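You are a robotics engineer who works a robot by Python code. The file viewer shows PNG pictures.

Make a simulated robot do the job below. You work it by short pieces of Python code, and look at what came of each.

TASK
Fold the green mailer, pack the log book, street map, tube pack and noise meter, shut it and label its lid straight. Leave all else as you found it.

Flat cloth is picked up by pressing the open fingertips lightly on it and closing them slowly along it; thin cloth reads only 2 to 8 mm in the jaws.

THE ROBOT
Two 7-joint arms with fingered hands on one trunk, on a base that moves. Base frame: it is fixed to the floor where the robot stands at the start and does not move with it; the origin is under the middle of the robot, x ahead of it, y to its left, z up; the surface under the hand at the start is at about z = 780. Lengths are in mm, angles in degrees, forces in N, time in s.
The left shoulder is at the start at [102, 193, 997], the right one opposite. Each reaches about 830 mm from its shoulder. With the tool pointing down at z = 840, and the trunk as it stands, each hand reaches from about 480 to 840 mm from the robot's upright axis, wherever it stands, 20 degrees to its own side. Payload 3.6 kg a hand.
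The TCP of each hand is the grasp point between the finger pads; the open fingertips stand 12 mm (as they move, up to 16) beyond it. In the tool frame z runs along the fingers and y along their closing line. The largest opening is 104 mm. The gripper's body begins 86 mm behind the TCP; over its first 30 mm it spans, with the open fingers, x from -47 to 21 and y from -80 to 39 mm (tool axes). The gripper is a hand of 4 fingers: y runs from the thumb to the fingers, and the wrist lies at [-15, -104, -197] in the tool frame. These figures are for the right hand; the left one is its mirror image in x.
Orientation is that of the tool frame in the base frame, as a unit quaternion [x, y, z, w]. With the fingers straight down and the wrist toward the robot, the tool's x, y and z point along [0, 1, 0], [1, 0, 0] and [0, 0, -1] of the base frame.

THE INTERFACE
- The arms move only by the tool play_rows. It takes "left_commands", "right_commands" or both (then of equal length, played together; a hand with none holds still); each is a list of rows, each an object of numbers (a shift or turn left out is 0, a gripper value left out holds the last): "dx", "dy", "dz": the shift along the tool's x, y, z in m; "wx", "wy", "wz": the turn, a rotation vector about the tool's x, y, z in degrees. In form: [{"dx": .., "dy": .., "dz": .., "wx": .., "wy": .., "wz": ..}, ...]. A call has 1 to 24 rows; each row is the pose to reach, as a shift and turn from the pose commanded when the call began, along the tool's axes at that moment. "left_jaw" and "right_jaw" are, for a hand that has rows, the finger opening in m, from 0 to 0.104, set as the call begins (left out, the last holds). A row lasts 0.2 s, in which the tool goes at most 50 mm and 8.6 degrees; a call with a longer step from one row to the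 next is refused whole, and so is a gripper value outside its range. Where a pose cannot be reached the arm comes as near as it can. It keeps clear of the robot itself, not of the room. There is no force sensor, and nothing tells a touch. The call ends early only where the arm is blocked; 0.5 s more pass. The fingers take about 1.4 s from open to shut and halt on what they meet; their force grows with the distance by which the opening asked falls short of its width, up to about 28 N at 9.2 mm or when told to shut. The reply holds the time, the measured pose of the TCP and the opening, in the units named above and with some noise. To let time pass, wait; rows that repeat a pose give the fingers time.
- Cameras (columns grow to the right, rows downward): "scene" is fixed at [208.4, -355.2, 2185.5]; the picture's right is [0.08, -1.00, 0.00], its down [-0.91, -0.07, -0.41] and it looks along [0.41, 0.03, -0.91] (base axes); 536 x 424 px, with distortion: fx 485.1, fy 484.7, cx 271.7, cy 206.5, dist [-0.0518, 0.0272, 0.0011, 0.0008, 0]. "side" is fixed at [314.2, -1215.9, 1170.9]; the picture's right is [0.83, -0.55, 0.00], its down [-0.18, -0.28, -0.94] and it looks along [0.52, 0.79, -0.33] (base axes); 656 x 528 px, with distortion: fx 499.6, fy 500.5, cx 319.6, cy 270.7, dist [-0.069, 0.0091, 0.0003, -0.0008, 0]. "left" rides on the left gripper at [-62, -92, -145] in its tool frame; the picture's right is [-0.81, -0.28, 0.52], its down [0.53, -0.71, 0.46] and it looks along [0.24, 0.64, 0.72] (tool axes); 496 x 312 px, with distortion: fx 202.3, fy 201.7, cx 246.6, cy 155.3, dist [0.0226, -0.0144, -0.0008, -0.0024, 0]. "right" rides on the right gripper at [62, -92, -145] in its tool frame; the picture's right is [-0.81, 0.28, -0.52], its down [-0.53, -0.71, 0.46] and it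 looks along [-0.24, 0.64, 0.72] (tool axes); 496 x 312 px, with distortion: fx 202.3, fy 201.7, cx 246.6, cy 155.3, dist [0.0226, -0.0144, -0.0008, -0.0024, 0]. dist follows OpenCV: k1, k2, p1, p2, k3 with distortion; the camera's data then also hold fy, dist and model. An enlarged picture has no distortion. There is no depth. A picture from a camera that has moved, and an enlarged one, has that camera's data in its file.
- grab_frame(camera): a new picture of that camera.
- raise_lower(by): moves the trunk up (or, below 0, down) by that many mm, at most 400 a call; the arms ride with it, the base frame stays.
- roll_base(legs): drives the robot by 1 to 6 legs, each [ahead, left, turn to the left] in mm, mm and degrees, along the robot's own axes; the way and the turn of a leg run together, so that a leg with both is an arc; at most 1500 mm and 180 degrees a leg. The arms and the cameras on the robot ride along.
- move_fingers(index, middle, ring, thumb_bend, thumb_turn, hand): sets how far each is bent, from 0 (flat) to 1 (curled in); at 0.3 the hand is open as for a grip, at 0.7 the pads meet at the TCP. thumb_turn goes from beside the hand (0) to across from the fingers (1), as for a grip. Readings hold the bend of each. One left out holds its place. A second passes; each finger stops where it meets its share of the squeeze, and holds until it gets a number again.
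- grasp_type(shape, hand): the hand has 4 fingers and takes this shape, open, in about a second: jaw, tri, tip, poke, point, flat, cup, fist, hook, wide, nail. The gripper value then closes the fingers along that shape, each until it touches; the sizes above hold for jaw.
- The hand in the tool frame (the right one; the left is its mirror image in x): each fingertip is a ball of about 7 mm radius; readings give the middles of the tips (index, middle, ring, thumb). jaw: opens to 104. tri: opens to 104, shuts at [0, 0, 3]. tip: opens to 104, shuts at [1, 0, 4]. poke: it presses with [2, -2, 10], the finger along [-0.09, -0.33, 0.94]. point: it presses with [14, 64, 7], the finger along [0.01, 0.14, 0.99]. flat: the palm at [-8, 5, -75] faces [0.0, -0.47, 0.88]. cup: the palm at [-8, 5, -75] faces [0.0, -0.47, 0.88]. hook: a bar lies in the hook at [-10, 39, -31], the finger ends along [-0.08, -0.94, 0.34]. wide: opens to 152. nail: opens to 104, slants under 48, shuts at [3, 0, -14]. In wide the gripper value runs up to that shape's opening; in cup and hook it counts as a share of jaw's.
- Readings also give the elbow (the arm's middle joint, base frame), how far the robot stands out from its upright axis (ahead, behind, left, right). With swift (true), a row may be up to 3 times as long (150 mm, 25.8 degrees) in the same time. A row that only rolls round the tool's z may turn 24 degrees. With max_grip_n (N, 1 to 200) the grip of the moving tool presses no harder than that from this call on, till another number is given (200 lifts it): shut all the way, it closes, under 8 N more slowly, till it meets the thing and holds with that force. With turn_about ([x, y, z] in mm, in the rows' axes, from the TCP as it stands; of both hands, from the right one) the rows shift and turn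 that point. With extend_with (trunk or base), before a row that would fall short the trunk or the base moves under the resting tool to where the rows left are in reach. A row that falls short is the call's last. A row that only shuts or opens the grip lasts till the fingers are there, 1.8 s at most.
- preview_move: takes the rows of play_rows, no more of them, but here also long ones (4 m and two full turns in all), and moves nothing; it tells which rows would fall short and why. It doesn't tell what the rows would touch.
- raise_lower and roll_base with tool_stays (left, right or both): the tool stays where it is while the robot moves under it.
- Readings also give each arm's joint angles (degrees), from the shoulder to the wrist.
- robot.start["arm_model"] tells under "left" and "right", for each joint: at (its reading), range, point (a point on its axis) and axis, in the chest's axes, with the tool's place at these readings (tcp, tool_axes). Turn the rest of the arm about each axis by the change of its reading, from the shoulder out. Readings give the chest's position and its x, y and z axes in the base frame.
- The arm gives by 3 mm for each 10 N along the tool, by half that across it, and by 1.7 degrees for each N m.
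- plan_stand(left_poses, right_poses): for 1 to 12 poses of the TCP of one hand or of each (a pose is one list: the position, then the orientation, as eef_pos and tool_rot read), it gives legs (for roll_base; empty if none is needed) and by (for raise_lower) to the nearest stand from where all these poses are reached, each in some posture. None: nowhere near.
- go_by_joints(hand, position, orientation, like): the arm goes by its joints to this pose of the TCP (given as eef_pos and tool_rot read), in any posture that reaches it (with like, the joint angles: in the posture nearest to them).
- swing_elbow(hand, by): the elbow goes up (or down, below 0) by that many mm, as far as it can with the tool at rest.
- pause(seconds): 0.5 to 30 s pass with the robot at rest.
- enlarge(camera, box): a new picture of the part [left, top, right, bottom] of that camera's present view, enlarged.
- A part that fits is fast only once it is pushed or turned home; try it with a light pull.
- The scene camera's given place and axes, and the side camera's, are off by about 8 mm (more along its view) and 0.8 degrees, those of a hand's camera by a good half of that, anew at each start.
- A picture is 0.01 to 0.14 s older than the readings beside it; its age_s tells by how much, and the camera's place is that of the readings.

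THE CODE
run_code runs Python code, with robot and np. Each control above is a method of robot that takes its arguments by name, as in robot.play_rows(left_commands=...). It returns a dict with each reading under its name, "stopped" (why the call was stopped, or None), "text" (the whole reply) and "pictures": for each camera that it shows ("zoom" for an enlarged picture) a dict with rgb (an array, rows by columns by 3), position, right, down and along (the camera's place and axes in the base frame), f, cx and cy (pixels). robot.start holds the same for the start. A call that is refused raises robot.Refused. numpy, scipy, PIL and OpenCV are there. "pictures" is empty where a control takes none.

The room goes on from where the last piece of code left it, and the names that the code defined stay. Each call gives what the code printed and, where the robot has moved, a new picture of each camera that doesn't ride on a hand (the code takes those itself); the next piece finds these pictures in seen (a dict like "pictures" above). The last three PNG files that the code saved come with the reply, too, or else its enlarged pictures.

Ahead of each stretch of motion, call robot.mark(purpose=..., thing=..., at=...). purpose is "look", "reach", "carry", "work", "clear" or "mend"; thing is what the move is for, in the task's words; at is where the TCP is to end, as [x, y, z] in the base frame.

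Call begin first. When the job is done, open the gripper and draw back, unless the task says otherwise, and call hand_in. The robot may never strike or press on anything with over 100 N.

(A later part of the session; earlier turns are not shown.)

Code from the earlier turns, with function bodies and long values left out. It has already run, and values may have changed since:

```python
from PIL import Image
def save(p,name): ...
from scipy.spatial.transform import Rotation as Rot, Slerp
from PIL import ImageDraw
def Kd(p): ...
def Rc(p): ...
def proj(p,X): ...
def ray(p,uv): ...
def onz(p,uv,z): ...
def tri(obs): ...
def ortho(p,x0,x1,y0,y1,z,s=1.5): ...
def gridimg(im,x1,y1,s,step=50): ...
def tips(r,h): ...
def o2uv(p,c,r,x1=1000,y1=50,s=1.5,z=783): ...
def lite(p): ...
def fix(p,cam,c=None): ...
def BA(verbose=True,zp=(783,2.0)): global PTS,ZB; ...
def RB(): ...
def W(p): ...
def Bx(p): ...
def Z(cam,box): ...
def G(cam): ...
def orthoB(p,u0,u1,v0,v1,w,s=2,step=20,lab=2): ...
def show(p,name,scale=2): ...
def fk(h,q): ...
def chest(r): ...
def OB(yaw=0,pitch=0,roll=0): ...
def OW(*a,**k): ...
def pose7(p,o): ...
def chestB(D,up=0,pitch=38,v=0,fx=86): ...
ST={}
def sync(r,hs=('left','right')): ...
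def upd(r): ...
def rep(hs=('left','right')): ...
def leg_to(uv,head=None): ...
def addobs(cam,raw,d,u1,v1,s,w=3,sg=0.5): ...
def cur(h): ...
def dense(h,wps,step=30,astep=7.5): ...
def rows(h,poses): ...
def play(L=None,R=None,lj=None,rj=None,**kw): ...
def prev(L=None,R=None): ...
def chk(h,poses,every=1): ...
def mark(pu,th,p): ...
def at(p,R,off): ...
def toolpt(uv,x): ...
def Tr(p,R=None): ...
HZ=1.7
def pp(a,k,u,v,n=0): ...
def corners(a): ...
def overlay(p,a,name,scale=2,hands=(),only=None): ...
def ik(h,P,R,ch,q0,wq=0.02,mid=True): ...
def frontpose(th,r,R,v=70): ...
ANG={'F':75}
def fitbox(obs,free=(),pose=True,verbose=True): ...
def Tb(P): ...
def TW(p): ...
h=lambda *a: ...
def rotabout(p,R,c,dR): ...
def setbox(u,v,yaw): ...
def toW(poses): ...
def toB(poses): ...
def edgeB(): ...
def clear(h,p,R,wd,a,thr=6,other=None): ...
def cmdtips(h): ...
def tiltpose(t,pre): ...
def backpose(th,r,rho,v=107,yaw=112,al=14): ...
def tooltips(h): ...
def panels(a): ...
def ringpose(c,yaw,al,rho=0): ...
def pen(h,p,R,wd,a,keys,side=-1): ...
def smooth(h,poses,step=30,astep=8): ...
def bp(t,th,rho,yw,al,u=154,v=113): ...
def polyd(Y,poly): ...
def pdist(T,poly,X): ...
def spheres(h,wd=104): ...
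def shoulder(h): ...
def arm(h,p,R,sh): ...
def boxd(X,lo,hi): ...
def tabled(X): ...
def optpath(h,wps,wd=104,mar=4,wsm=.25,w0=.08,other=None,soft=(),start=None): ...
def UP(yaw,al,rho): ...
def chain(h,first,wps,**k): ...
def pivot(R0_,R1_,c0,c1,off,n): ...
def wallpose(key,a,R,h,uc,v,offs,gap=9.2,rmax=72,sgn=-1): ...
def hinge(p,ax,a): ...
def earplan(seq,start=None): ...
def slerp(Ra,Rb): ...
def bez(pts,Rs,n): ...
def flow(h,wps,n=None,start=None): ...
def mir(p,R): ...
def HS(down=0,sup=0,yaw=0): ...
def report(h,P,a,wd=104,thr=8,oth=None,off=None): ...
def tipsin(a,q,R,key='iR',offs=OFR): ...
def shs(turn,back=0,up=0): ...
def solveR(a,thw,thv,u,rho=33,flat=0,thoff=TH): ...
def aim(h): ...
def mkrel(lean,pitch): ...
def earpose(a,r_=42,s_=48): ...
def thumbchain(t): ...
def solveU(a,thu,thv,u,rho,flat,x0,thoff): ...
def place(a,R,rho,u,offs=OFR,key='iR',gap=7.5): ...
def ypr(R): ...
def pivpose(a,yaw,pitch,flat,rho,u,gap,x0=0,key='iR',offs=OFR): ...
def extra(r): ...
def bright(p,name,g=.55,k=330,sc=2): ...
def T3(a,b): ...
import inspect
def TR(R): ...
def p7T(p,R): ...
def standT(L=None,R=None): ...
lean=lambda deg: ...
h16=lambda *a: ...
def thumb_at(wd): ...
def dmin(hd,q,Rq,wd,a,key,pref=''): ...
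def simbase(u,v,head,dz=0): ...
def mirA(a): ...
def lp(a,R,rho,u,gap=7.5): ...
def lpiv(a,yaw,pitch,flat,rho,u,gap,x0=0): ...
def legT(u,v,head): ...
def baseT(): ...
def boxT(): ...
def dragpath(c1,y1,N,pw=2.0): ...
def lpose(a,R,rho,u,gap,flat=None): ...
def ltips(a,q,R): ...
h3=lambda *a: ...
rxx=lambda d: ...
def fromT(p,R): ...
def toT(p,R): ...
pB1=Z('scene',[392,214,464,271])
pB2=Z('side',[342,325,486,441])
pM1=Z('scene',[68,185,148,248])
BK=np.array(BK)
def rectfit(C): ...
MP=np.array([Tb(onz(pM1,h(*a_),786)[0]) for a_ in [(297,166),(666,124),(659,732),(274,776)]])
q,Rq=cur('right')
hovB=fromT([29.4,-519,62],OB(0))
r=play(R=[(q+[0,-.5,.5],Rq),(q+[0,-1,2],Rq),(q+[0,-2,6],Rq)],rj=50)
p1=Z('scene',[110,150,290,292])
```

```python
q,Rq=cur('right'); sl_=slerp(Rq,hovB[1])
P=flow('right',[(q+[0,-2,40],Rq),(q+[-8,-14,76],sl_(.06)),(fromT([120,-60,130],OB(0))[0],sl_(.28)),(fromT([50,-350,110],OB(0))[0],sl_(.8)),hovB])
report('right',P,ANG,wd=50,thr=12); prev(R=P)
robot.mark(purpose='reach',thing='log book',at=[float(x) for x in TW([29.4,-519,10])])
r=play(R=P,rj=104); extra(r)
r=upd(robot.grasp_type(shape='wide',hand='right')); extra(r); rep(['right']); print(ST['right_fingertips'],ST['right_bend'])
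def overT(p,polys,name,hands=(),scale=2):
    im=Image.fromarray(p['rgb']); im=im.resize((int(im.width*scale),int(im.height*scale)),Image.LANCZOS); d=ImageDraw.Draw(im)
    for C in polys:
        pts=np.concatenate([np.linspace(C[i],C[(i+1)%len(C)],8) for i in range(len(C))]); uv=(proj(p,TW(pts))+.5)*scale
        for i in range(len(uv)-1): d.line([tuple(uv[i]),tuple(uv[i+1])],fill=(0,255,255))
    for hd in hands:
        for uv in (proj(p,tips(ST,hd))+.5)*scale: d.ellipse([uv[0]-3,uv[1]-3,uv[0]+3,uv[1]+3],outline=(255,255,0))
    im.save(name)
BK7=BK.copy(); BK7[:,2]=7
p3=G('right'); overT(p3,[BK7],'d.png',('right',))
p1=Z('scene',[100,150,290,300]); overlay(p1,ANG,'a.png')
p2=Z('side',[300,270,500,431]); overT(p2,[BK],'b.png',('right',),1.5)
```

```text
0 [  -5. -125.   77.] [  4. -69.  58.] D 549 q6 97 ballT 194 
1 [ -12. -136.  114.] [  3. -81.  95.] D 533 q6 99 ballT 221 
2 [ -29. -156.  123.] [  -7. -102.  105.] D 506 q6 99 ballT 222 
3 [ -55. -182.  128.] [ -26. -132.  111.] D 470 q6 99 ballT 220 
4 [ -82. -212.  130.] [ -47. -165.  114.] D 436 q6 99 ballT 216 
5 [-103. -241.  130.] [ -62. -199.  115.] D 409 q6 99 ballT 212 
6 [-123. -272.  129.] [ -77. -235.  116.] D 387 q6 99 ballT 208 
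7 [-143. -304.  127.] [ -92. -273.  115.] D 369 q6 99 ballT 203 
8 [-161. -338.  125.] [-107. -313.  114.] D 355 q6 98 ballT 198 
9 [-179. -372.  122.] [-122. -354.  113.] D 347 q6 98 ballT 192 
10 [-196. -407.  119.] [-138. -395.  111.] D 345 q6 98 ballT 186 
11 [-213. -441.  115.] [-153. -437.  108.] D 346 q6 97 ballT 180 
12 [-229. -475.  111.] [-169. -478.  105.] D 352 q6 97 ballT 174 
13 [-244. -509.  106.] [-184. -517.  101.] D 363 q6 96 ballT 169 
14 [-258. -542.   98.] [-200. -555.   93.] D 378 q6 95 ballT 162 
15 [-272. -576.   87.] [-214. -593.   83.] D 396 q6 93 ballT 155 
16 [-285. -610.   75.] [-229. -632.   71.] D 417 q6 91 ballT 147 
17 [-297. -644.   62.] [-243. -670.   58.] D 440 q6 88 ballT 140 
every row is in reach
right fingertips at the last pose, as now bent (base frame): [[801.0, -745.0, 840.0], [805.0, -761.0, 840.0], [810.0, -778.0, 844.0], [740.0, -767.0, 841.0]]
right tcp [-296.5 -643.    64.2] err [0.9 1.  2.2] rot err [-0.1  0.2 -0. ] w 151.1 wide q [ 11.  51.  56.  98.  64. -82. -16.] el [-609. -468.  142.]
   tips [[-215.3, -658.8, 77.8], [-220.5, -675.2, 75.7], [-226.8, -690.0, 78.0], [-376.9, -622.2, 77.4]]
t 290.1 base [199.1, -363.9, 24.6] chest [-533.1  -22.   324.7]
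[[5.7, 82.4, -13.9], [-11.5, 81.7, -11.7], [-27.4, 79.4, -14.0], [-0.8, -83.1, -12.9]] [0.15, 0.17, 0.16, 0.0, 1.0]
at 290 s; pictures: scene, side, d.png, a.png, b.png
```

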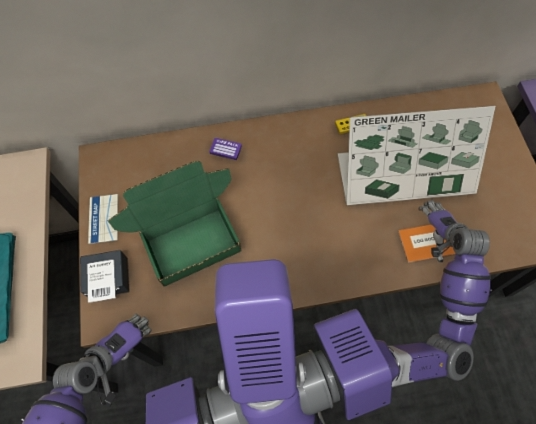

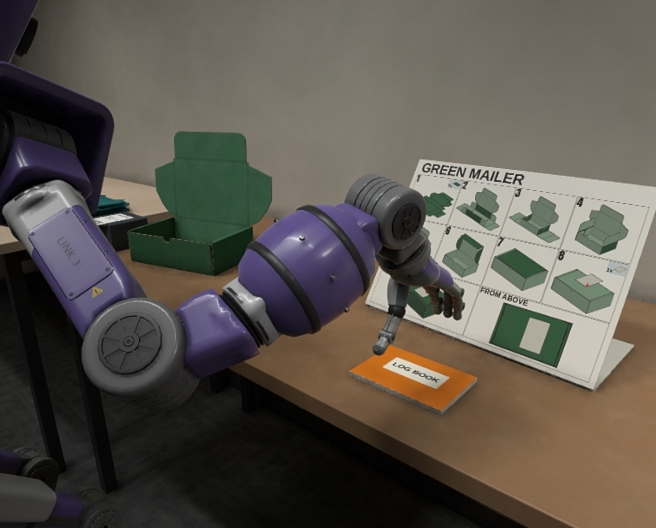

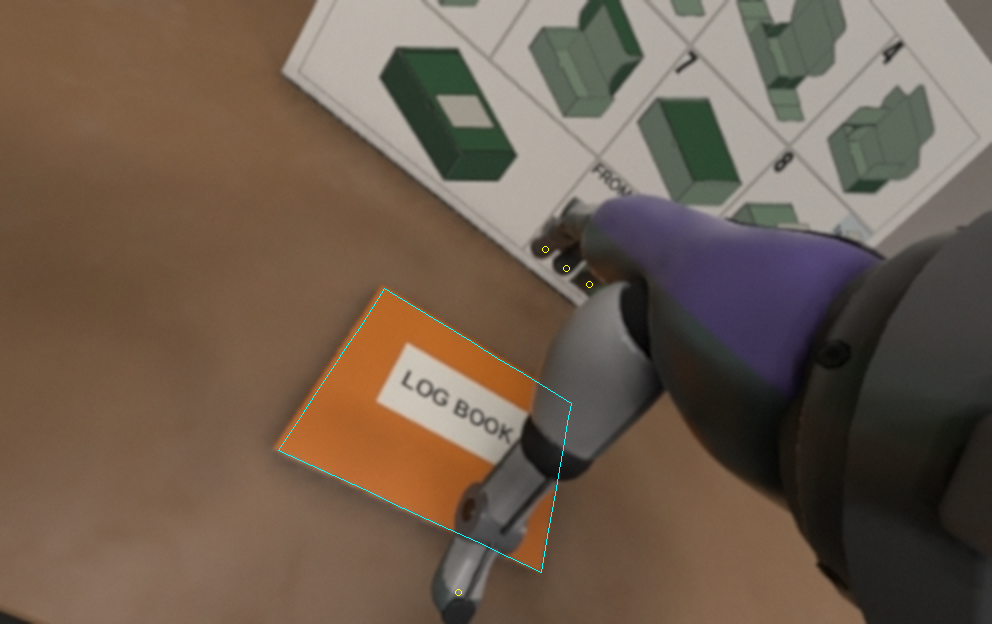

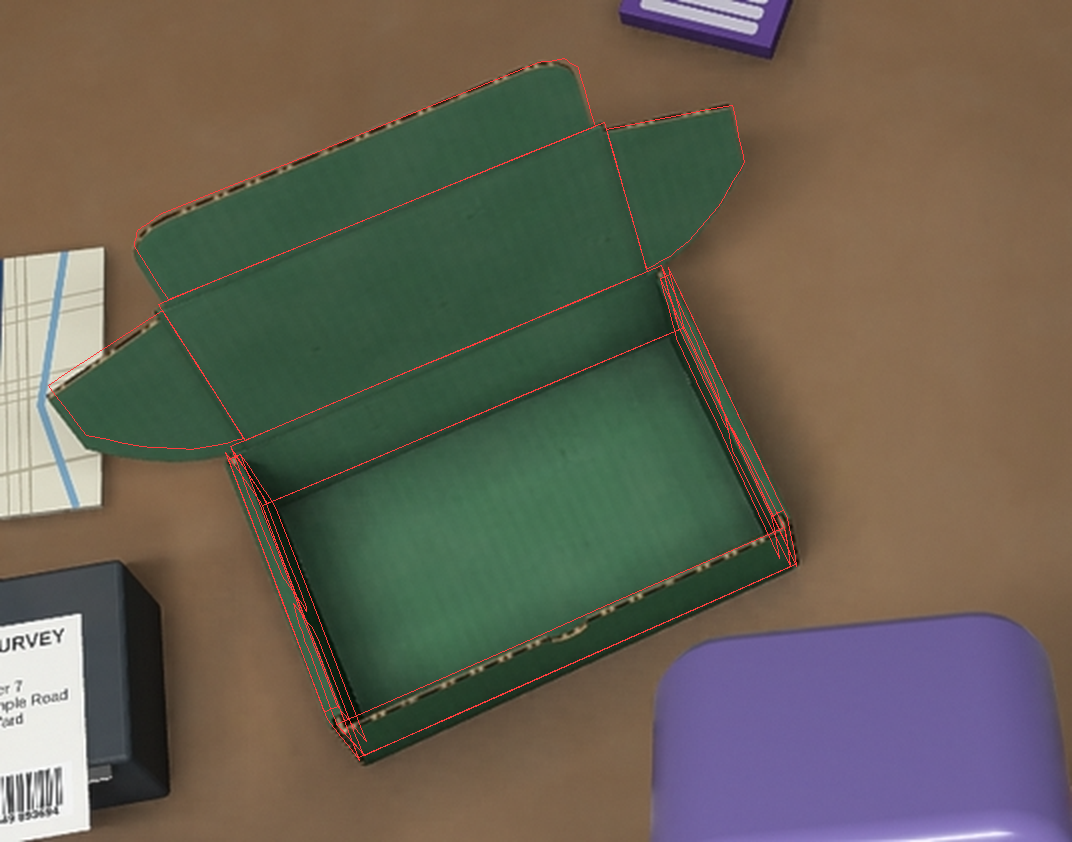

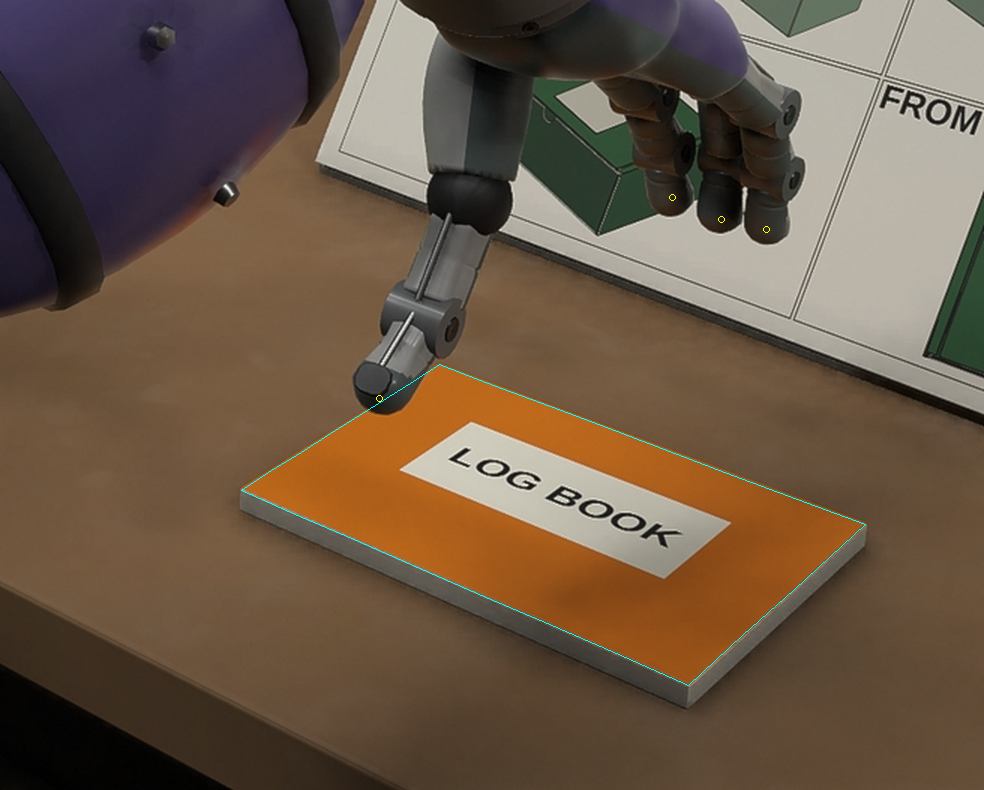

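```python
def Tt(hd): print(hd,'TCP table',Tb(ST[hd+'_eef_pos']).round(1),'tips',Tb(tips(ST,hd)).round(1).tolist(),'w',ST[hd+'_grip_width'],'elbow',Tb(ST[hd+'_elbow']).round(),'q',np.round(ST[hd+'_joint angles']))
P=[fromT([29,-519,w_],OB(0)) for w_ in (45,30,19,12,9.5)]
r=play(R=P,rj=116); extra(r); Tt('right'); print(ST['right_fingertips'])
p2=Z('side',[340,320,490,441]); overT(p2,[],'b.png',('right',),1.5)
p3=G('right'); overT(p3,[BK7],'d.png',('right',))
```

```text
right TCP table [  28.3 -518.1   12.1] tips [[92.3, -512.0, 11.8], [94.6, -529.5, 11.0], [94.1, -544.8, 16.1], [-36.6, -518.5, 13.3]] w 114.3 elbow [-327. -413.  124.] q [ 11.  47.  52.  95.  62. -76. -20.]
[[6.0, 64.0, 0.3], [-11.5, 66.3, 1.1], [-26.8, 65.7, -3.9], [-0.2, -64.9, -1.2]]
at 292 s; pictures: scene, side, b.png, d.png
```

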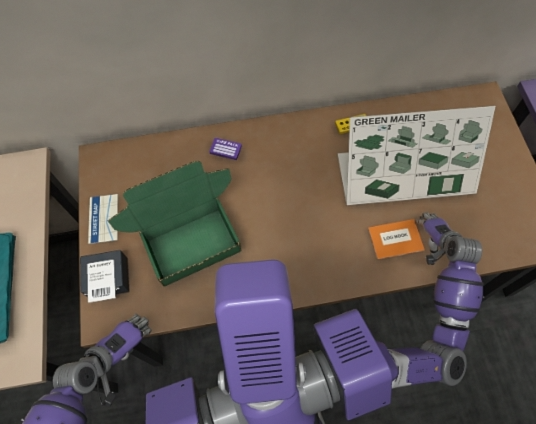

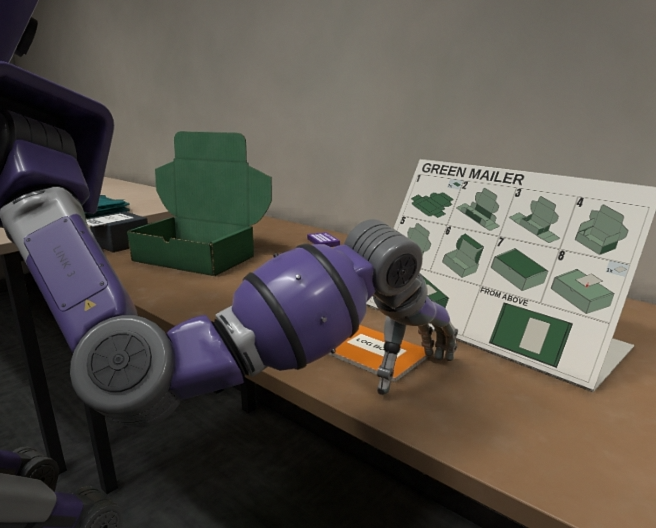

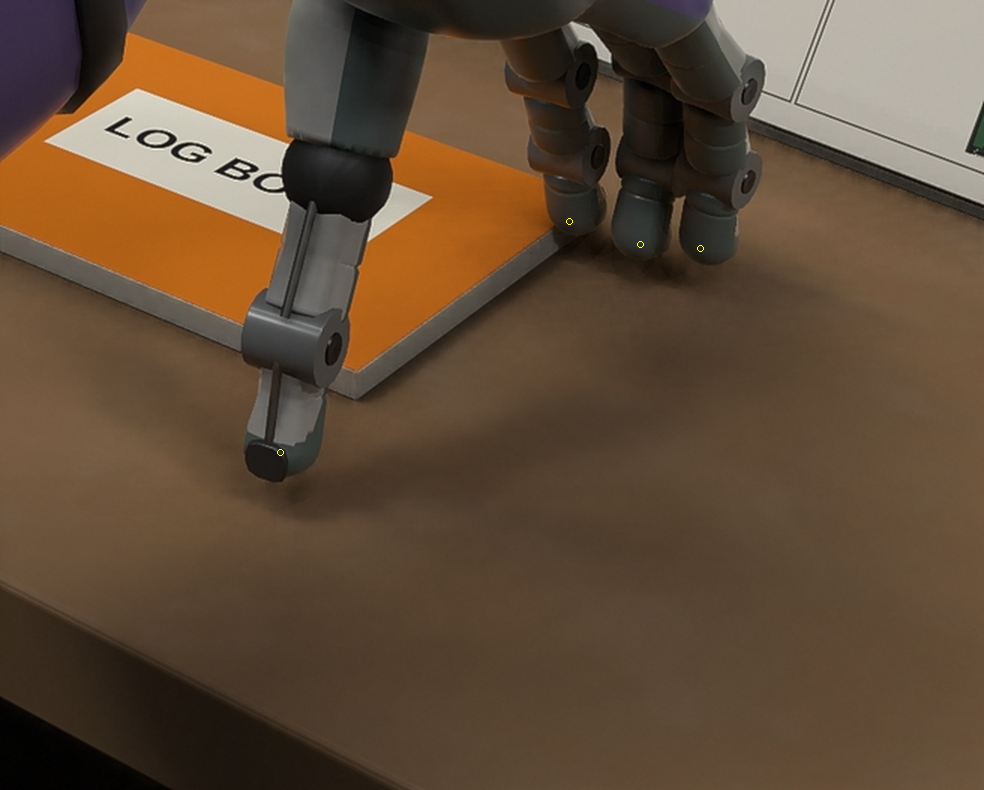

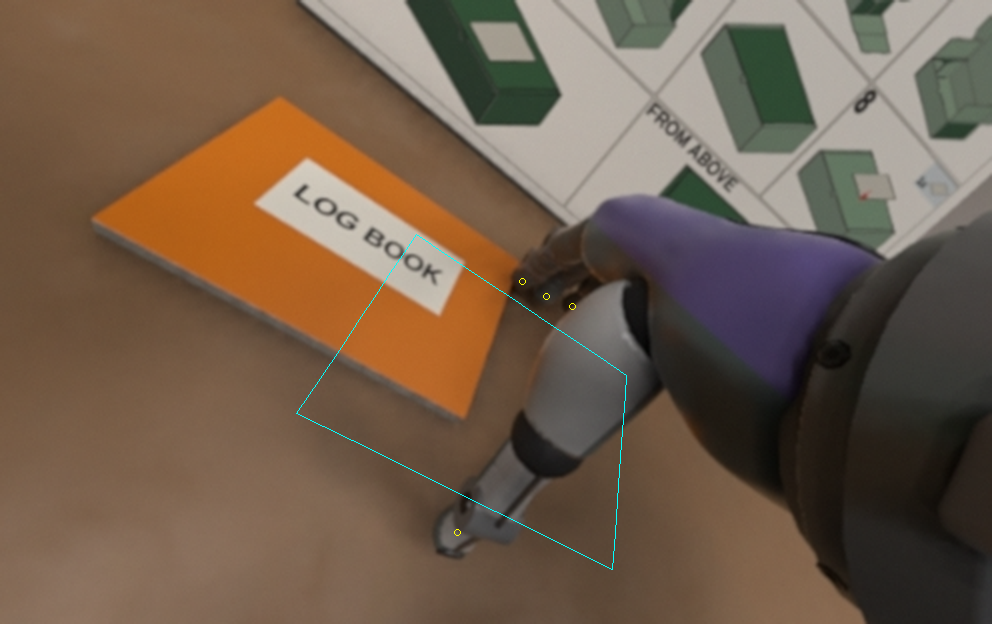

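```python
print(r['text'][:300])
pB1=Z('scene',[360,210,440,273]); show(pB1,'a.png')
p3=G('right'); show(p3,'d.png')
pS=G('scene'); show(pS,'b.png')
```

```text
t: 291.6
left_eef_pos: [392.6, 20.1, 920.0]
left_tool_rot: [0.876, 0.472, 0.094, 0.033]
left_grip_width: 43.5
left_shape: jaw
left_bend: [0.53, 0.53, 0.53, 0.53, 1.0]
left_fingertips: [[-6.1, 29.4, 4.7], [11.1, 28.6, 4.1], [27.8, 30.1, -0.1], [-0.5, -29.4, 2.6]]
left_joint angles: [77.3, 118.4, -55.
at 292 s; pictures: a.png, d.png, b.png
```

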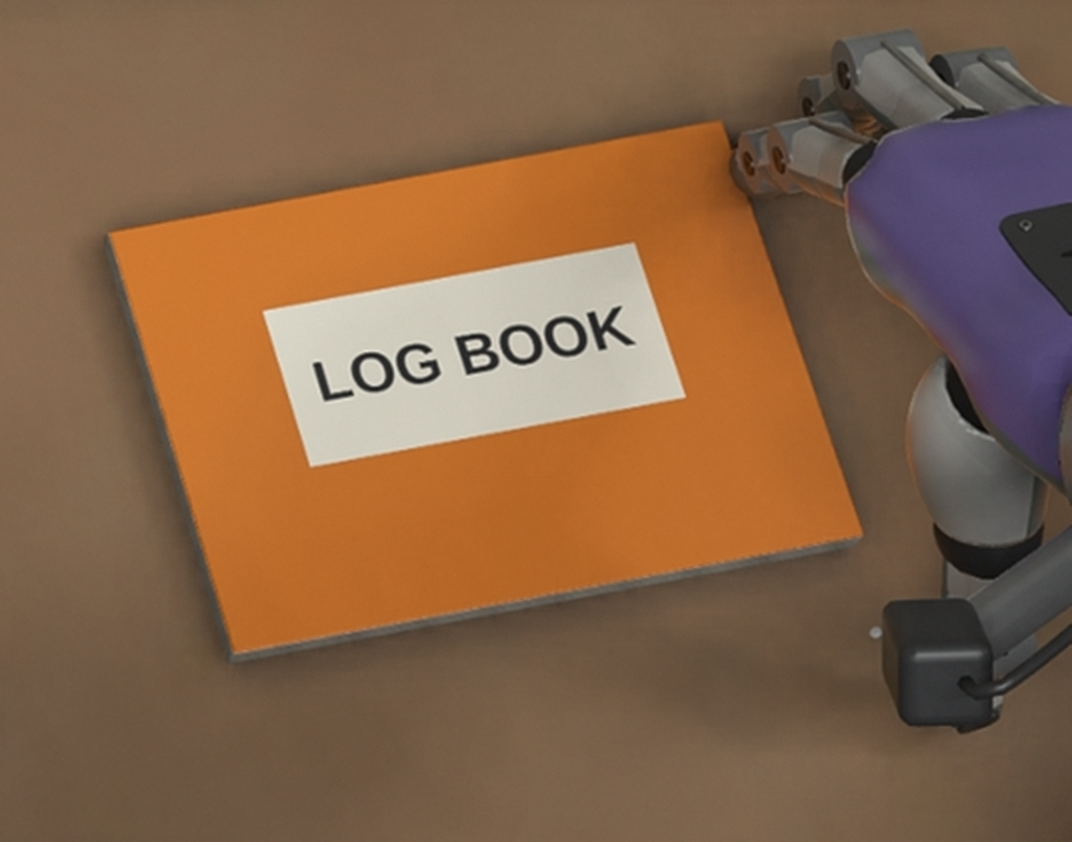

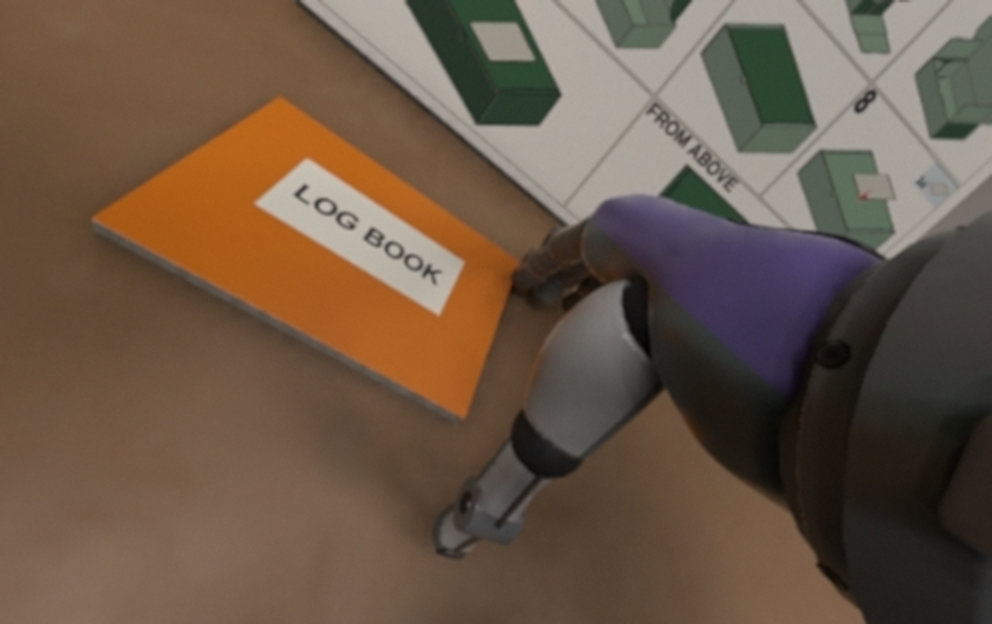

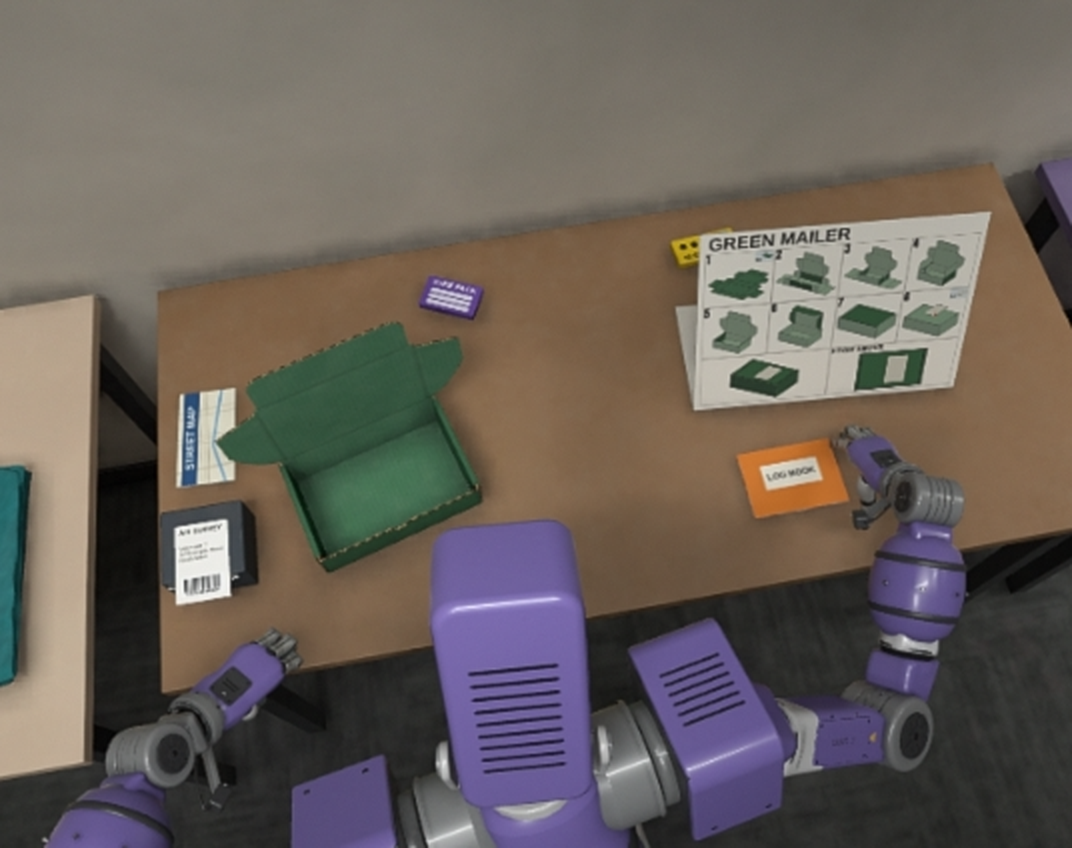

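```python
BK=np.array([Tb(onz(pB1,h(*a_),789.9)[0]) for a_ in [(110,233),(722,121),(862,536),(233,652)]]); cBK,yBK=rectfit(BK)
print([Tb(onz(p3,h(*a_),787)[0]).round(1) for a_ in [(279,97),(465,414),(94,218)]],BK.round(1))
Rg=OB(yBK,-0.3,0); g=np.r_[cBK[:2],0]+Rot.from_euler('z',yBK,degrees=True).apply([0,5.5,0])
P=[fromT([28.5,-519,19],OB(0)),fromT([36,-500,24],Rg),fromT(g*[1,1,0]+[-3,-45,24],Rg),fromT(g+[0,-12,22],Rg),fromT(g+[0,0,14],Rg),fromT(g+[0,0,8],Rg)]
robot.mark(purpose='mend',thing='log book',at=[float(x) for x in TW(g+[0,0,10])])
r=play(R=P); extra(r); Tt('right'); print(ST['right_fingertips'])
BK7=BK.copy(); BK7[:,2]=7
p2=Z('side',[320,310,470,431]); overT(p2,[BK],'b.png',('right',),1.5)
p3=G('right'); overT(p3,[BK7],'d.png',('right',))
```

```text
centre [  56.  -435.     9.9] u-size 104.2 v-size 147.6 yaw 0.4
[array([ 108.1, -359.7,    7. ]), array([   7.6, -508.3,    7. ]), array([   4.6, -361.6,    7. ])] [[ 107.3 -360.8    9.9]
 [ 108.9 -508.5    9.9]
 [   4.4 -509.     9.9]
 [   3.3 -361.6    9.9]]
right TCP table [  56.  -429.6    9.4] tips [[120.0, -423.1, 8.9], [122.4, -440.6, 8.2], [121.9, -455.9, 13.3], [-9.1, -430.0, 11.4]] w 115.1 elbow [-319. -406.  114.] q [ 13.  45.  41. 109.  54. -76.  -4.]
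[[6.0, 64.0, 0.3], [-11.5, 66.3, 1.1], [-26.8, 65.7, -3.9], [0.0, -65.1, -1.9]]
at 293 s; pictures: scene, side, b.png, d.png
```

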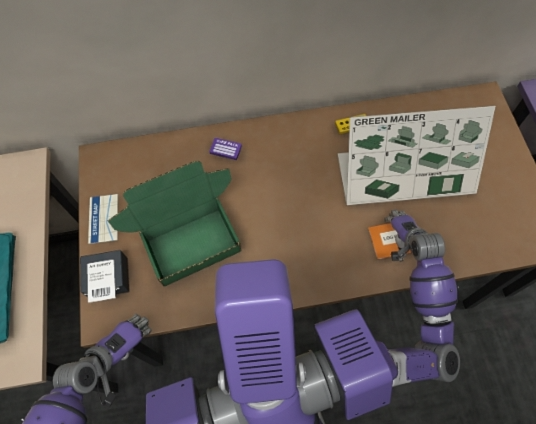

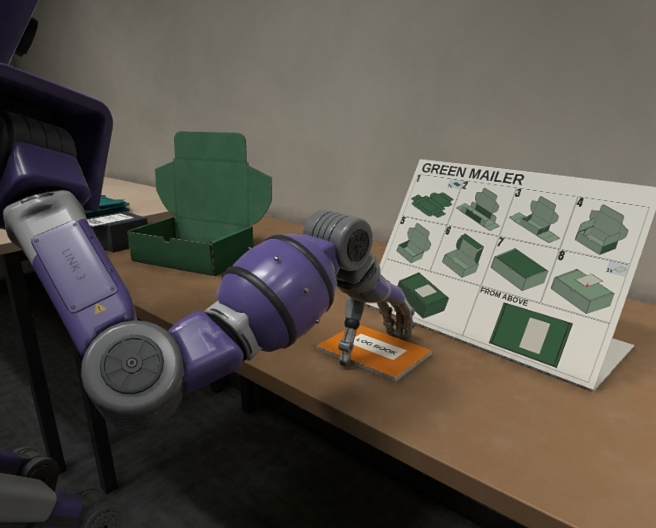

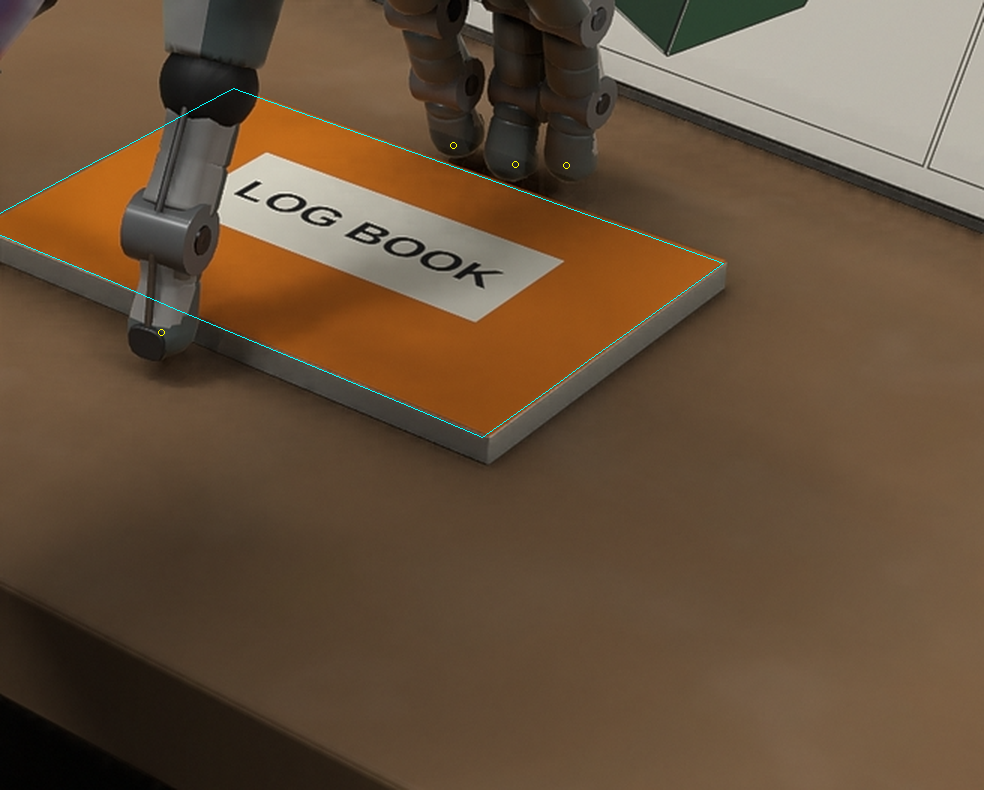

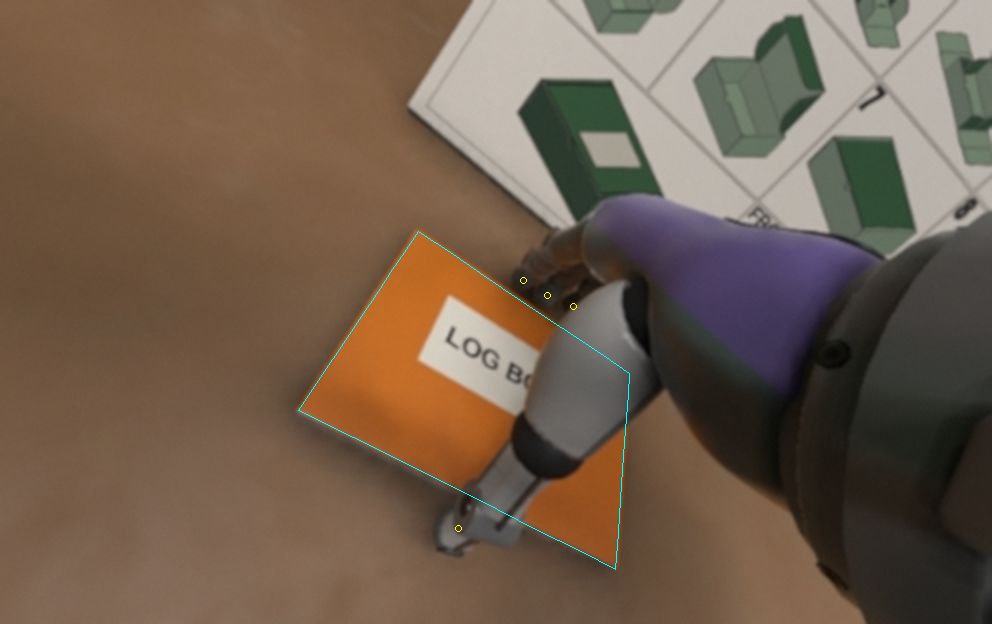

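```python
Rg=OB(yBK,0.4,0)
r=play(R=[fromT(g+[0,0,8],Rg)],rj=80,max_grip_n=12); extra(r); Tt('right'); print(ST['right_fingertips'])
robot.mark(purpose='carry',thing='log book',at=[float(x) for x in W([-2,5,13])])
if 96<ST['right_grip_width']<108:
    r=play(R=[fromT(g+[0,0,w_],Rg) for w_ in (14,26,45)]); extra(r); Tt('right'); print(ST['right_fingertips'])
p2=Z('side',[310,280,470,409]); overT(p2,[BK+[0,0,37]],'b.png',('right',),1.5)
p3=G('right'); overT(p3,[BK7+[0,0,37]],'d.png',('right',))
```

```text
right TCP table [  54.3 -430.2    9.6] tips [[113.6, -423.3, 7.7], [110.1, -440.5, 7.4], [109.9, -456.8, 10.1], [-5.5, -431.0, 8.1]] w 104.3 elbow [-322. -407.  110.] q [ 13.  45.  41. 109.  54. -75.  -4.]
[[6.3, 59.4, 2.3], [-10.9, 55.7, 2.7], [-27.2, 55.3, 0.1], [-0.2, -59.8, 1.0]]
right TCP table [  54.3 -429.3   45.7] tips [[96.6, -423.1, 40.8], [101.0, -440.1, 42.3], [102.3, -455.8, 46.3], [10.6, -430.0, 40.6]] w 85.3 elbow [-313. -417.  126.] q [ 13.  48.  44. 112.  57. -80.  -1.]
[[5.9, 42.3, 5.1], [-11.1, 46.6, 3.8], [-26.9, 47.8, -0.2], [-0.3, -43.7, 4.8]]
at 295 s; pictures: scene, side, b.png, d.png
```

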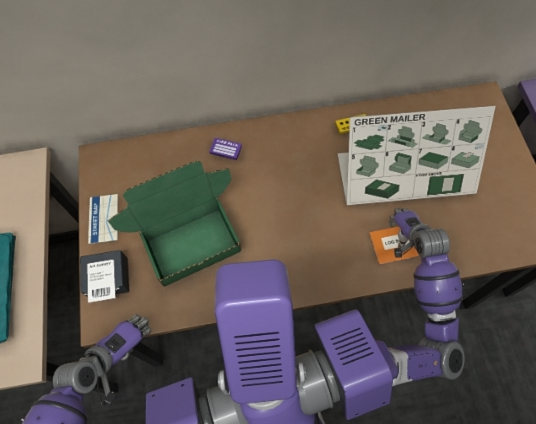

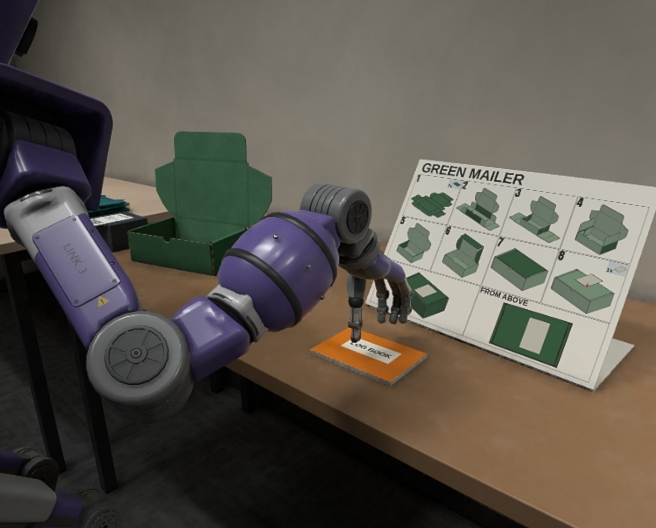

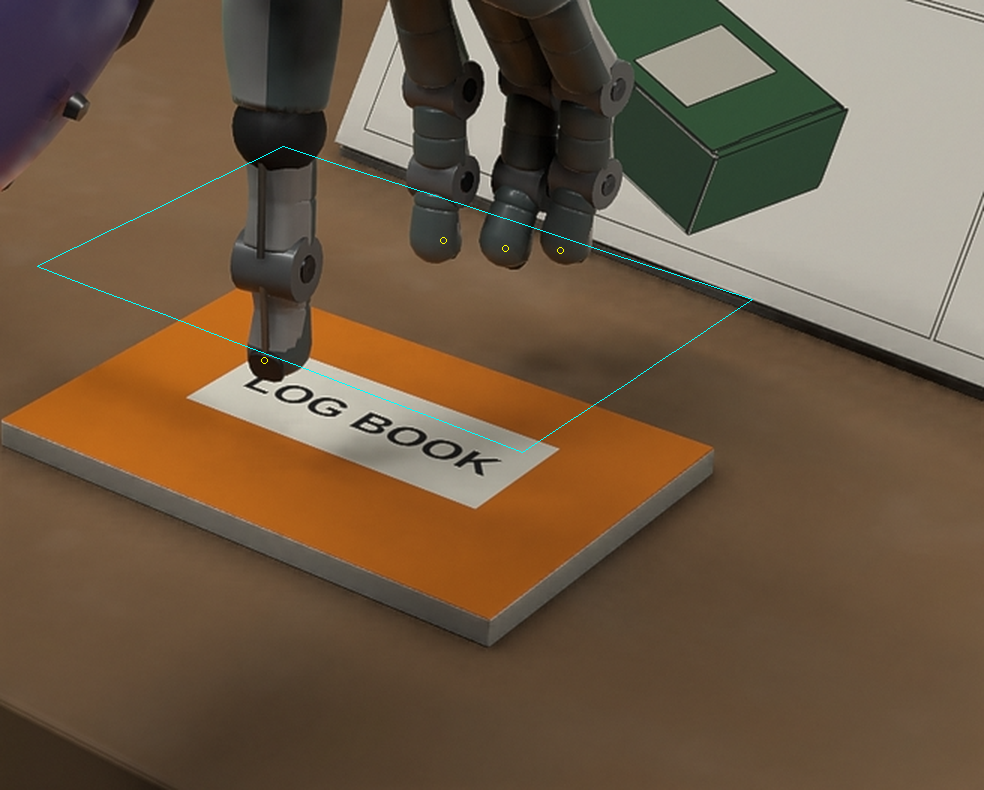

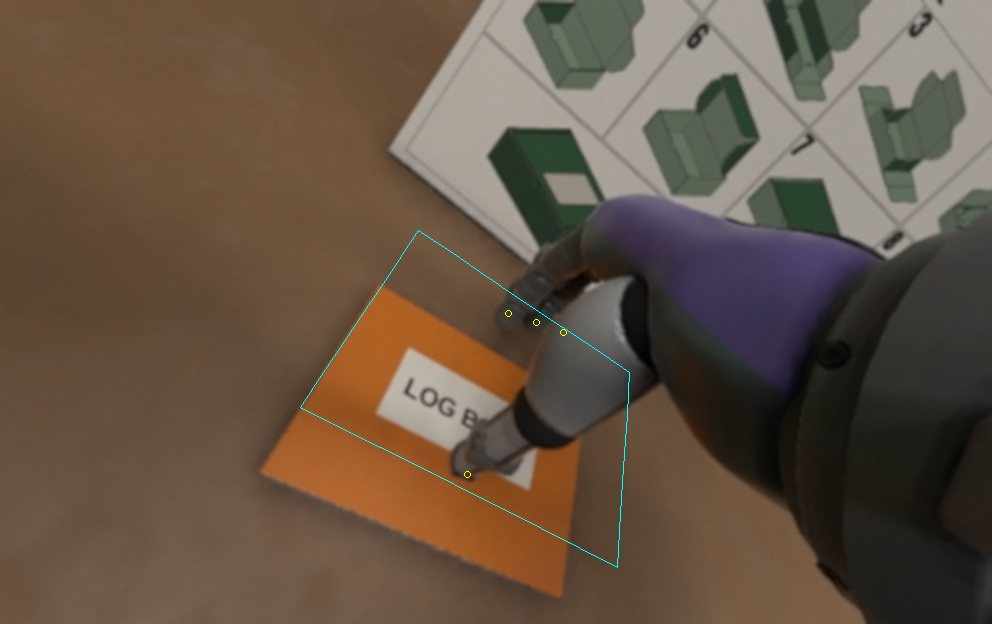

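```python
pB2=Z('side',[300,315,440,428]); show(pB2,'b.png')
p3=G('right'); show(p3,'d.png')
pB1=Z('scene',[360,212,440,275]); show(pB1,'a.png')
```

```text
at 295 s; pictures: b.png, d.png, a.png
```

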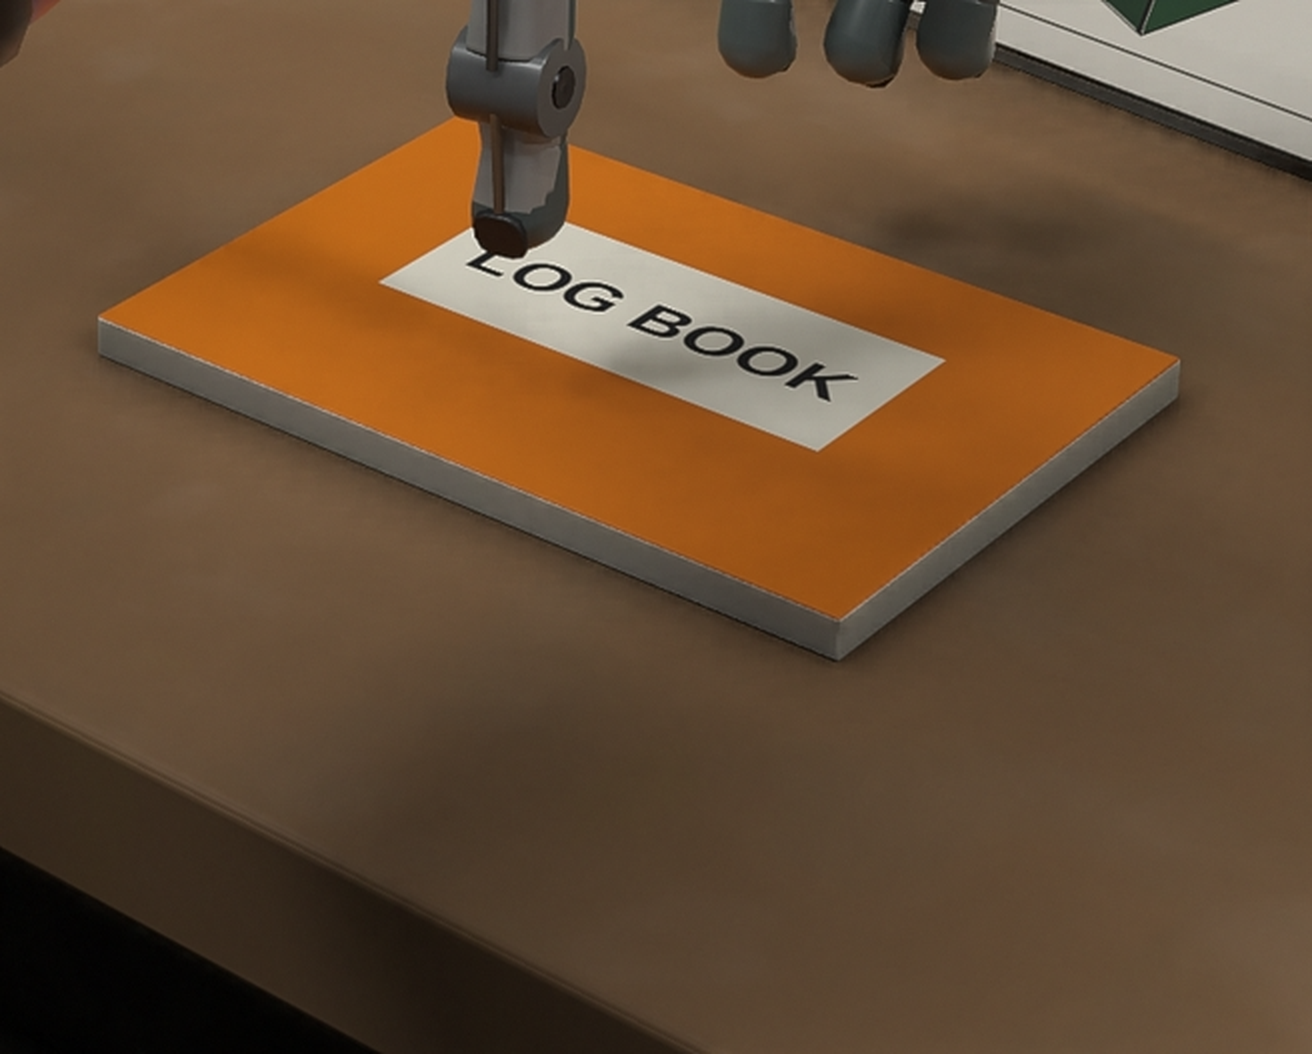

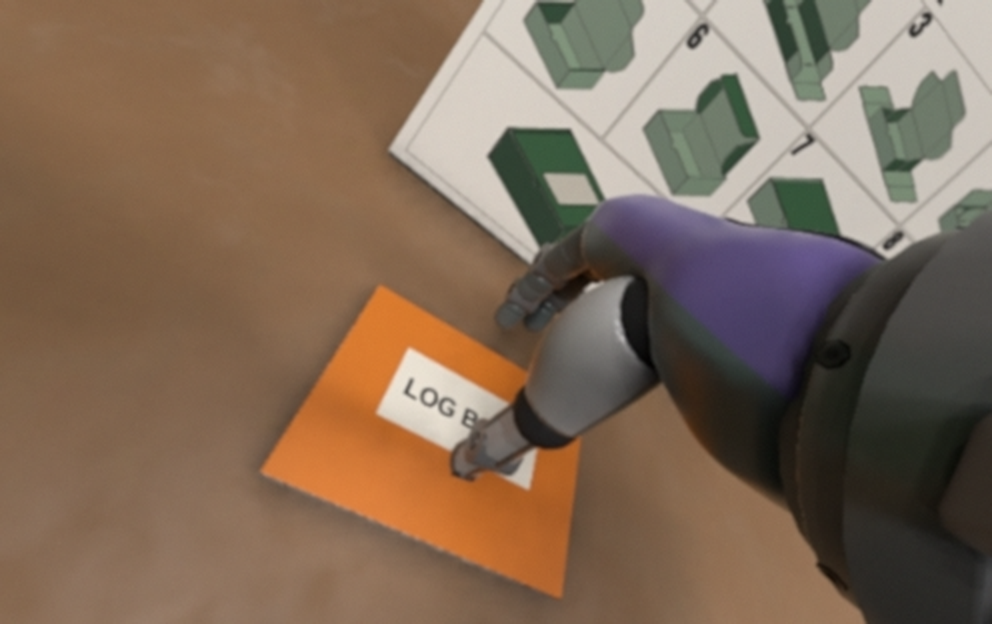

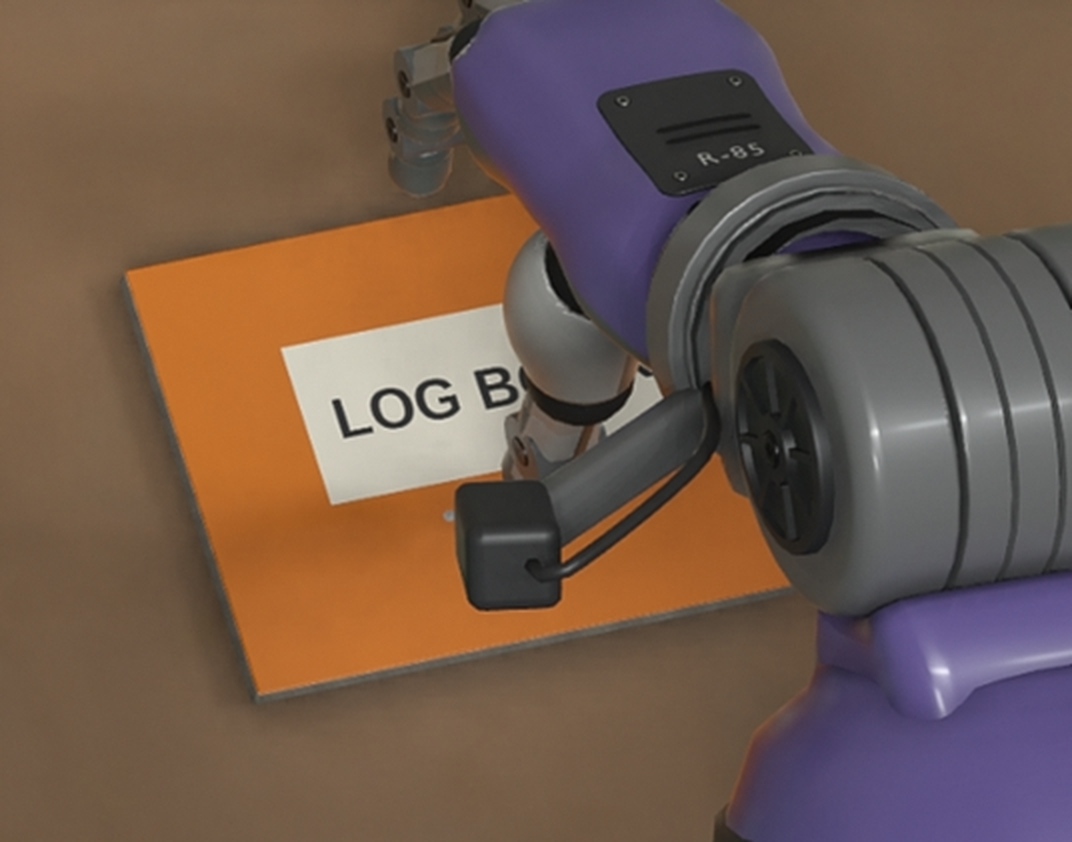

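```python
hc=[Tb(onz(p3,h(*a_),787)[0]) for a_ in [(380,286),(561,598),(262,471)]]; sc=[Tb(onz(pB1,h(*a_),789.9)[0]) for a_ in [(127,272),(259,695)]]; sd=[Tb(onz(pB2,h(*a_),789.5)[0]) for a_ in [(1179,359),(839,621),(99,317)]]
print(np.round(hc,1),np.round(sc,1),np.round(sd,1))
BK=np.array([(hc[0]+sc[0])/2,sd[0],(hc[1]+sd[1])/2,(hc[2]+sc[1]+sd[2])/3]); BK[:,2]=7; cBK,yBK=rectfit(BK)
Rg=OB(yBK,0.7,0)*Rot.from_euler('y',2.5,degrees=True); print('tip heights rel. TCP',[round(Rg.apply(o)[2],1) for o in [[6.3,59.4,2.3],[-10.9,59,2.7],[-27.2,59,-0.3],[0,-59.8,1.0]]])
g=np.r_[cBK[:2],0]+Rot.from_euler('z',yBK,degrees=True).apply([0,5.5,0])
robot.mark(purpose='mend',thing='log book',at=[float(x) for x in TW(g+[0,0,7])])
r=play(R=[fromT(g+[d_,0,w_],Rg) for d_,w_ in ((8,41),(2,34),(0,25),(0,16),(0,9),(0,5))],rj=114,max_grip_n=200); extra(r); Tt('right'); print(ST['right_fingertips'])
p2=Z('side',[320,320,440,417]); overT(p2,[BK+[0,0,2.5]],'b.png',('right',),1.5)
p3=G('right'); overT(p3,[BK],'d.png',('right',))
```

```text
[[  92.  -359.7    7. ]
 [  -8.  -510.7    7. ]
 [ -11.9 -362.7    7. ]] [[  90.8 -360.5    9.9]
 [ -13.5 -363.     9.9]] [[  96.4 -507.7    9.5]
 [  -8.4 -510.8    9.5]
 [ -12.8 -363.7    9.5]]
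centre [  41.7 -435.4    7. ] u-size 104.4 v-size 147.7 yaw 1.8
tip heights rel. TCP [np.float64(-1.3), np.float64(-2.5), np.float64(-0.2), np.float64(-1.7)]
right TCP table [  41.5 -428.8    7.6] tips [[104.5, -420.6, 7.2], [105.8, -438.1, 7.9], [107.7, -453.9, 9.8], [-22.4, -430.1, 6.6]] w 113.4 elbow [-334. -401.  105.] q [ 11.  43.  45. 109.  58. -76.  -8.]
[[6.3, 63.2, 1.7], [-11.2, 64.0, 0.4], [-27.0, 65.5, -2.1], [0.6, -63.9, -0.1]]
at 297 s; pictures: scene, side, b.png, d.png
```

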